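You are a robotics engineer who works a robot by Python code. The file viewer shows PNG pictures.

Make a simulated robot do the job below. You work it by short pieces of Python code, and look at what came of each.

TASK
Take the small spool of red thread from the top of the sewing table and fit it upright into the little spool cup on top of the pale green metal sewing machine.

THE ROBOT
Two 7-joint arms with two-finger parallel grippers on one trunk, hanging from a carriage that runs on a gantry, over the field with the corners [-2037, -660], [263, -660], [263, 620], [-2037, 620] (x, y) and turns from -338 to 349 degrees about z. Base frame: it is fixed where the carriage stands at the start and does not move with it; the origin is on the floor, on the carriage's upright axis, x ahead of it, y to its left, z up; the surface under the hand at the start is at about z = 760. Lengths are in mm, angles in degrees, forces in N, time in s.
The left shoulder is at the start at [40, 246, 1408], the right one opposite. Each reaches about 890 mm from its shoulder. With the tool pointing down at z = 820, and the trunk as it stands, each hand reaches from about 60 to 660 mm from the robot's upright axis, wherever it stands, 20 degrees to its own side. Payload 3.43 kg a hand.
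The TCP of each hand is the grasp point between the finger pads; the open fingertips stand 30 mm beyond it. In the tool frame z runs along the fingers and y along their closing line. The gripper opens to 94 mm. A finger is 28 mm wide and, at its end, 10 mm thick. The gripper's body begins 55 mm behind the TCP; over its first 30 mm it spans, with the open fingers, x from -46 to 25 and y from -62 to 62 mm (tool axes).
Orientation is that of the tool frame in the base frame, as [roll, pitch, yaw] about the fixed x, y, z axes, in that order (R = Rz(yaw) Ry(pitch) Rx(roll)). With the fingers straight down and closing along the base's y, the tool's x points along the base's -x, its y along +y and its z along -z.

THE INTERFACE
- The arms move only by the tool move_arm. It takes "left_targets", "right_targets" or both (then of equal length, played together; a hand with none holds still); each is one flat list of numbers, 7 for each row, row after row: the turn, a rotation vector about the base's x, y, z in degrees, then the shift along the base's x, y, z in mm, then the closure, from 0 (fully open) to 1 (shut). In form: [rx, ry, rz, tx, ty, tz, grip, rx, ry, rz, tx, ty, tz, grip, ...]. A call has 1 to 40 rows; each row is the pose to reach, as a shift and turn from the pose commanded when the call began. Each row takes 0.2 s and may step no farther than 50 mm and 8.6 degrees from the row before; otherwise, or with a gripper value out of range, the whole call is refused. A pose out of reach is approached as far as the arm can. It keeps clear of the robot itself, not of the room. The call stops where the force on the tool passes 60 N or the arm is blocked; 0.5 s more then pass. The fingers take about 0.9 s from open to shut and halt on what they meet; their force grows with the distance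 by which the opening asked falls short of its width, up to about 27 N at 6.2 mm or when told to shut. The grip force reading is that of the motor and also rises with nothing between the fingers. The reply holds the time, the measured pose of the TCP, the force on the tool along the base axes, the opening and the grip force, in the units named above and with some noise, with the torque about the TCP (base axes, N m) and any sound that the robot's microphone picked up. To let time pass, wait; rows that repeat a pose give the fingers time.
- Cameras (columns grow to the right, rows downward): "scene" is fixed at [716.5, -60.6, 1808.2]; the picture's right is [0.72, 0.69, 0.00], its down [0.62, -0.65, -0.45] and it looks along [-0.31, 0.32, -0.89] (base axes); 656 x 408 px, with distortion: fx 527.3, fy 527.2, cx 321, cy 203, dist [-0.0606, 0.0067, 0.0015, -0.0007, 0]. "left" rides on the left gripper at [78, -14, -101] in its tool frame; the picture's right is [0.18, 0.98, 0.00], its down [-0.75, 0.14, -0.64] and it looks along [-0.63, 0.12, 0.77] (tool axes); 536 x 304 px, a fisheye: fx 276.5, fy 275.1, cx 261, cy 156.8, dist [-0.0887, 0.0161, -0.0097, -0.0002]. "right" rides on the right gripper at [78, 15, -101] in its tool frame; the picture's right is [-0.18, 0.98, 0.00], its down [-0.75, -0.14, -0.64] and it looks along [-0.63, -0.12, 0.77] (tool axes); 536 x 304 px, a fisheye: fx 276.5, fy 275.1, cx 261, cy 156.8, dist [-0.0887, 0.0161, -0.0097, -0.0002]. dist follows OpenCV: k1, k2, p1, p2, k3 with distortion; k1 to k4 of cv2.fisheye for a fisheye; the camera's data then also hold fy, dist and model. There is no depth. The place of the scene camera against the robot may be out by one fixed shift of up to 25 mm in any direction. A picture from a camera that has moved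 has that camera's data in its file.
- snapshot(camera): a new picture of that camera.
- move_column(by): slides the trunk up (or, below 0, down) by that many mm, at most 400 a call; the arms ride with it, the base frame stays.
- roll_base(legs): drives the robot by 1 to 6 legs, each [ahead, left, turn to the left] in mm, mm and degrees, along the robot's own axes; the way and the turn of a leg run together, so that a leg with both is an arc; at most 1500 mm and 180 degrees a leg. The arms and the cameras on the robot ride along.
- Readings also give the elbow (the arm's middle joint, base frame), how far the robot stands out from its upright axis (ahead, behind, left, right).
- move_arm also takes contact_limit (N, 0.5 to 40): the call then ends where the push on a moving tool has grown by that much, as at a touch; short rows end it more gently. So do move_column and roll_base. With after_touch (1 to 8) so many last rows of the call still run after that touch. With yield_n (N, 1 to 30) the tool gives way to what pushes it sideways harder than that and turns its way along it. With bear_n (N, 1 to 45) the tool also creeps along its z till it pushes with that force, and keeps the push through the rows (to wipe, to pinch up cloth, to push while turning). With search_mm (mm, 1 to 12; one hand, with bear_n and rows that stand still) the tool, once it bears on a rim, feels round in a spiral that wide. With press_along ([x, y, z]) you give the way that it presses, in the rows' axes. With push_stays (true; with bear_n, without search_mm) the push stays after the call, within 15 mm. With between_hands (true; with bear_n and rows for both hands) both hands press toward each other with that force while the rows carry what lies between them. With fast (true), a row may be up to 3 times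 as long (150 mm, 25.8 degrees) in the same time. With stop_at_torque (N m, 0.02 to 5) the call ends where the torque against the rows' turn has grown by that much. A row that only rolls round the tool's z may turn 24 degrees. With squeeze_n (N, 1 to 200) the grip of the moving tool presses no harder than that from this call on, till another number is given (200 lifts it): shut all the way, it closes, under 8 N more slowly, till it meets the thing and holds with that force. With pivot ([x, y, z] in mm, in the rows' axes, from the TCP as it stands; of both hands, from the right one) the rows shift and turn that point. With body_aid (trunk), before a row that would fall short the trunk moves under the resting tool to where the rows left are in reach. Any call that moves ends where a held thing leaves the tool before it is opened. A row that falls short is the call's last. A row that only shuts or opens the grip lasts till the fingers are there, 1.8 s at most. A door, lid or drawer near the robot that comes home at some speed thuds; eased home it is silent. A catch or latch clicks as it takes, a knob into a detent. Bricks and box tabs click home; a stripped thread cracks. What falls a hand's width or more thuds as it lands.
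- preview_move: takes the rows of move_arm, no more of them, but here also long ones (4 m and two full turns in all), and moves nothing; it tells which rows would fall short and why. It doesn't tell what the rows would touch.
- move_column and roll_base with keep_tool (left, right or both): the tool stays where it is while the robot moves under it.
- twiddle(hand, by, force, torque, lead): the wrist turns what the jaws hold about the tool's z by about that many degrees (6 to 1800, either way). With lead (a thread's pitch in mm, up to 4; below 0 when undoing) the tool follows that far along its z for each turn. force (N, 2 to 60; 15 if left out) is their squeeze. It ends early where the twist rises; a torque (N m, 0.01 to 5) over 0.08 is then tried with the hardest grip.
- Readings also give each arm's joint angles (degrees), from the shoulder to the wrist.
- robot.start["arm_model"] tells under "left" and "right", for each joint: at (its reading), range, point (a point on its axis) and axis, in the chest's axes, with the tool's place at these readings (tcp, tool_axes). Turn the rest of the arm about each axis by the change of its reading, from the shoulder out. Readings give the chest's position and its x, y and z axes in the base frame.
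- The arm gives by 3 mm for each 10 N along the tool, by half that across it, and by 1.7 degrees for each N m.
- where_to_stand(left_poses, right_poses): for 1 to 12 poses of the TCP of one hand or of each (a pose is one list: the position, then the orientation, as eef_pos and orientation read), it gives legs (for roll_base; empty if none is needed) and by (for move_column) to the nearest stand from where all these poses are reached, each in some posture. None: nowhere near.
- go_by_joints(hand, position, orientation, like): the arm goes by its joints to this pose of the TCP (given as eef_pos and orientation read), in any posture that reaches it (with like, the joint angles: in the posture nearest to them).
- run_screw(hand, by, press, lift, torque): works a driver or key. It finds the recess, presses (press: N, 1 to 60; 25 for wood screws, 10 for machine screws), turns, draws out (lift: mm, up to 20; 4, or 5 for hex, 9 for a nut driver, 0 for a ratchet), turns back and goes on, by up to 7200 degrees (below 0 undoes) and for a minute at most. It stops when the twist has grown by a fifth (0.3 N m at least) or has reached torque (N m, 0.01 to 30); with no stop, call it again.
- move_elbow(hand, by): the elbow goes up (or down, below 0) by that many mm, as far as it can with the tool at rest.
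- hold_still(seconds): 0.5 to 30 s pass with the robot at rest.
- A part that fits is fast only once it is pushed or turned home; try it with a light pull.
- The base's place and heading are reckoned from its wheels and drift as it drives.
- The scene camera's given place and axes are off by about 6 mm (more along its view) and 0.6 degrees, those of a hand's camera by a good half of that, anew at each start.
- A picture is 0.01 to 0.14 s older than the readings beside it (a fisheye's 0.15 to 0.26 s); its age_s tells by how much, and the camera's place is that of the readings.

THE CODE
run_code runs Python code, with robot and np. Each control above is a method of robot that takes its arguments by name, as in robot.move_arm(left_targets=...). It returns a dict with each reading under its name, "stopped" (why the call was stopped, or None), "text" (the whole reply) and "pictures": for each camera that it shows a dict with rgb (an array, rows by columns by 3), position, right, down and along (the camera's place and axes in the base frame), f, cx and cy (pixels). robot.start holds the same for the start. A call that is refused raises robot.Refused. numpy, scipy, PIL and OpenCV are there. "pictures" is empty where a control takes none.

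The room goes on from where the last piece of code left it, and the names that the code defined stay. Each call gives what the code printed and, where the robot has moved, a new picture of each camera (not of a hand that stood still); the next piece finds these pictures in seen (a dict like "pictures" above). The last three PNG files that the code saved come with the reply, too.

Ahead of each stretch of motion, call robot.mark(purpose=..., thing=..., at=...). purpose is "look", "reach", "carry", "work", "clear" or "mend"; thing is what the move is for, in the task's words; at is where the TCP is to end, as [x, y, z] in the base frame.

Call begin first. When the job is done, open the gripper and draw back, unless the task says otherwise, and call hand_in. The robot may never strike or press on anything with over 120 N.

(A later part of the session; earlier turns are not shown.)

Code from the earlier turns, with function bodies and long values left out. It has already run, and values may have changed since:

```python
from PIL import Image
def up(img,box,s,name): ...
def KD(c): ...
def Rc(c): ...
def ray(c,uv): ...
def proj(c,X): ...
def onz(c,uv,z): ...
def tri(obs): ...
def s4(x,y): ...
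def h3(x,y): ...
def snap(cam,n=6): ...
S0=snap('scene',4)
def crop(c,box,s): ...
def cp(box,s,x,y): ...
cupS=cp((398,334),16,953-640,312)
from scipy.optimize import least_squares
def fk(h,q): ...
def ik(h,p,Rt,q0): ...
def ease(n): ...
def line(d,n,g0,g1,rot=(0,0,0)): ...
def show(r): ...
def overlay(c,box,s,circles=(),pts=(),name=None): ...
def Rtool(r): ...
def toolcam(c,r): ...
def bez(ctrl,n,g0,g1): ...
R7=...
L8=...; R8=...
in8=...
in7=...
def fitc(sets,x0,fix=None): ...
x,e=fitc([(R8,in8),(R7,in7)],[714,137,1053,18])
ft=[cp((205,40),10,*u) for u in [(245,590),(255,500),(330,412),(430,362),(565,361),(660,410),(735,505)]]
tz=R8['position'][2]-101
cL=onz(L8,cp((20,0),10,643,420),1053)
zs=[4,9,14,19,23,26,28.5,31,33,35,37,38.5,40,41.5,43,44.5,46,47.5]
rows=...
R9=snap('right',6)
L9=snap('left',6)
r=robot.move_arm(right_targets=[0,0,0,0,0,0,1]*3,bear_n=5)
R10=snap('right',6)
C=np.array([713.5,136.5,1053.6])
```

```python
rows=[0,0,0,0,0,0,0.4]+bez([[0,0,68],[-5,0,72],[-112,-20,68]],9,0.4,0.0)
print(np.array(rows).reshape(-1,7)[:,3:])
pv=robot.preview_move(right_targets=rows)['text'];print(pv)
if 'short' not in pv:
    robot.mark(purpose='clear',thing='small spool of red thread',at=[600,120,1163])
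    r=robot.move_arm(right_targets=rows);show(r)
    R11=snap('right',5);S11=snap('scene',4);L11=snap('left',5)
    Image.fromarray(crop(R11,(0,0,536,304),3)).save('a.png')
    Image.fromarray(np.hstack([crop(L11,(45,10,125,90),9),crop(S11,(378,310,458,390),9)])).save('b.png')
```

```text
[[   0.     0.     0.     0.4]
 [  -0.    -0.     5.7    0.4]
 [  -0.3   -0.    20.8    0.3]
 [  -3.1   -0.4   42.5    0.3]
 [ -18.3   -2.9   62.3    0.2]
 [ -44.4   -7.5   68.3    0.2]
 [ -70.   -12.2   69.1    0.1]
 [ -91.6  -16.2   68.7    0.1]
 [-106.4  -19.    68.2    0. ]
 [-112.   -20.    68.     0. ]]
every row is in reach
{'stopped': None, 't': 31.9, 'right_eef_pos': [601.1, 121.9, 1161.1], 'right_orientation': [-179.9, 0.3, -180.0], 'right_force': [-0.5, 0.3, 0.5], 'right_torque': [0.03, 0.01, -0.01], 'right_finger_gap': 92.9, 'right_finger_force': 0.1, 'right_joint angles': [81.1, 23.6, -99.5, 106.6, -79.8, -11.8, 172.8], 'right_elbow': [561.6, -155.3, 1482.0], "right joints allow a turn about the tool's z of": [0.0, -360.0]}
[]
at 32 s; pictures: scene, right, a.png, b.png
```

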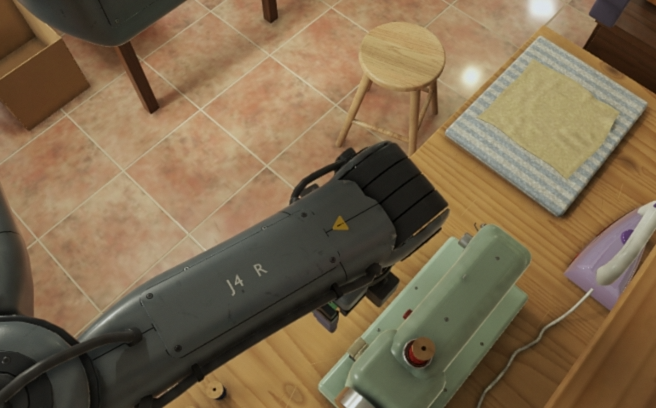

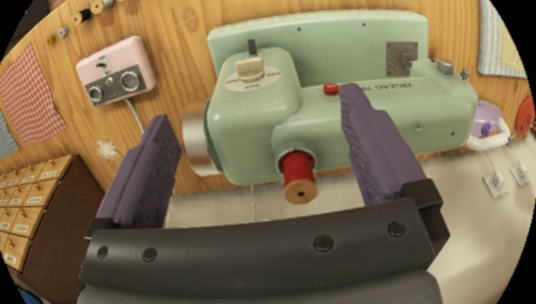

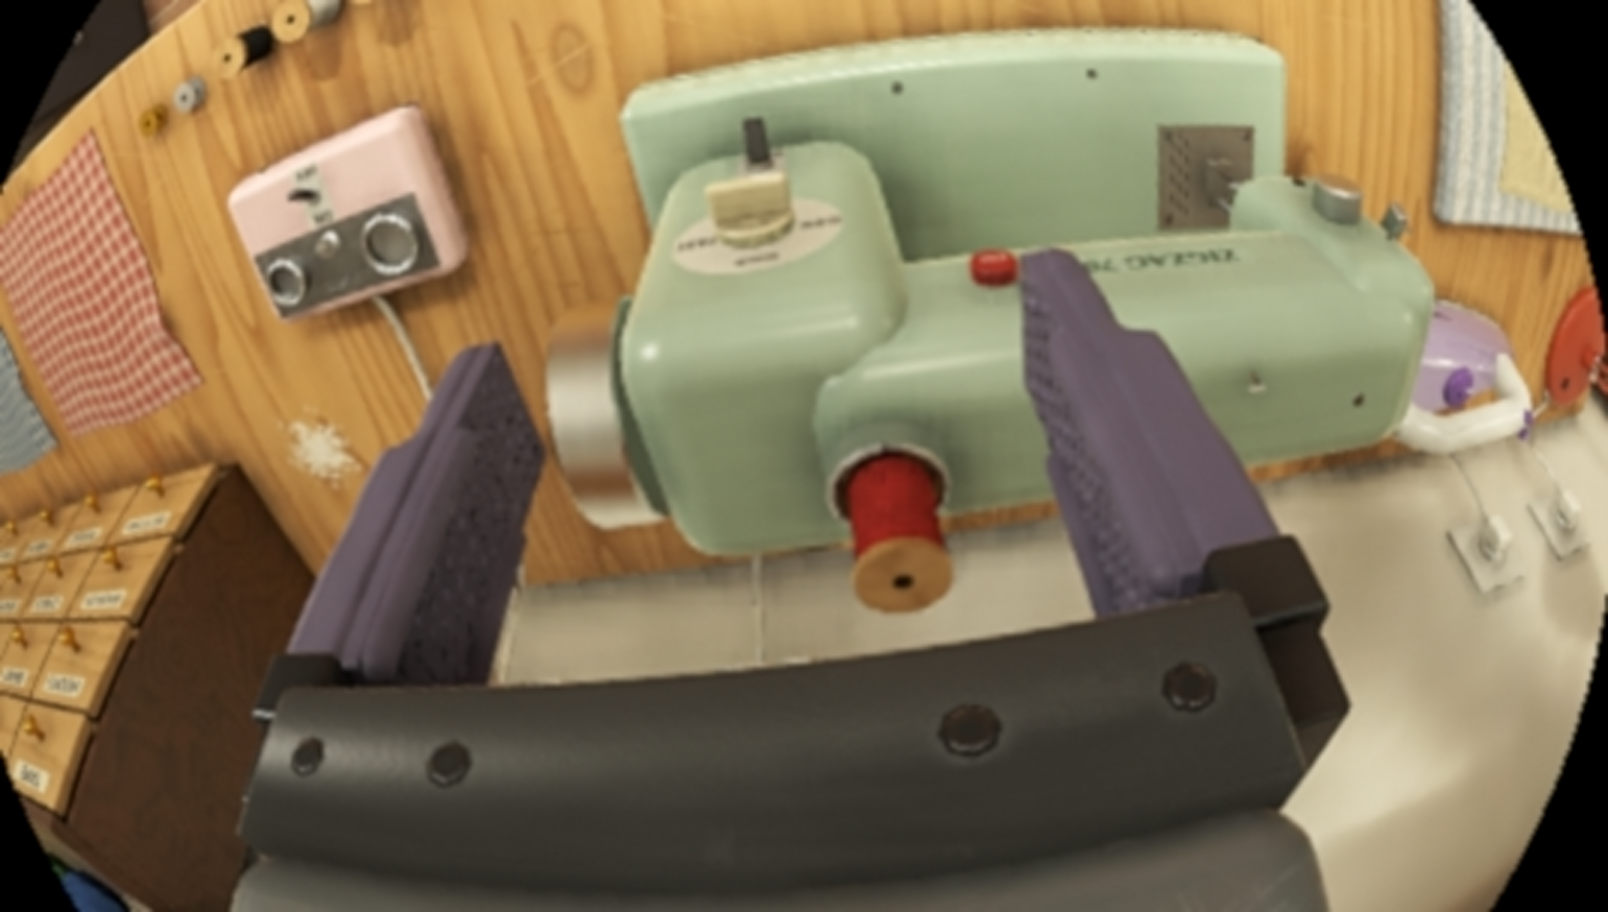

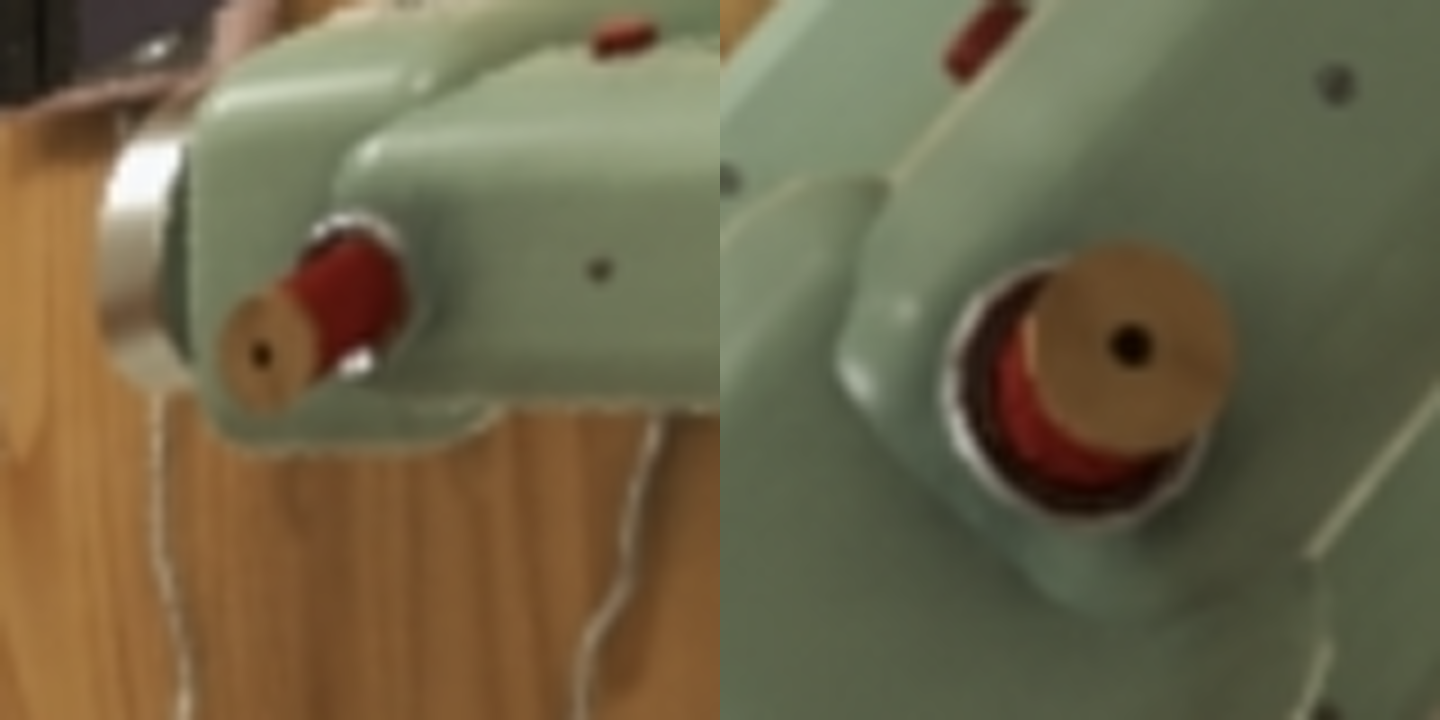

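```python
top,e=tri([(S11,cp((378,310),9,1131-720,345)),(L11,cp((45,10),9,262,356)),(R11,h3(903,581))])
cup,e2=tri([(S0,cupS),(L8,cp((20,0),10,643,420)),(R11,h3(889,487))])
print(top,e,cup,e2,top-cup)
```

```text
[ 718.9  138.2 1086.4] [array([ 0.3, -0.3]), array([-0.8,  0.9]), array([ 0.5, -2.4])] [ 717.   137.9 1043.6] [array([-0. , -0.2]), array([-0.6,  0.9]), array([ 0.5, -2. ])] [ 1.9  0.3 42.8]
at 32 s; pictures: none, as the robot has not moved
```

Request:
hand_in()

```text
Handed in.
```

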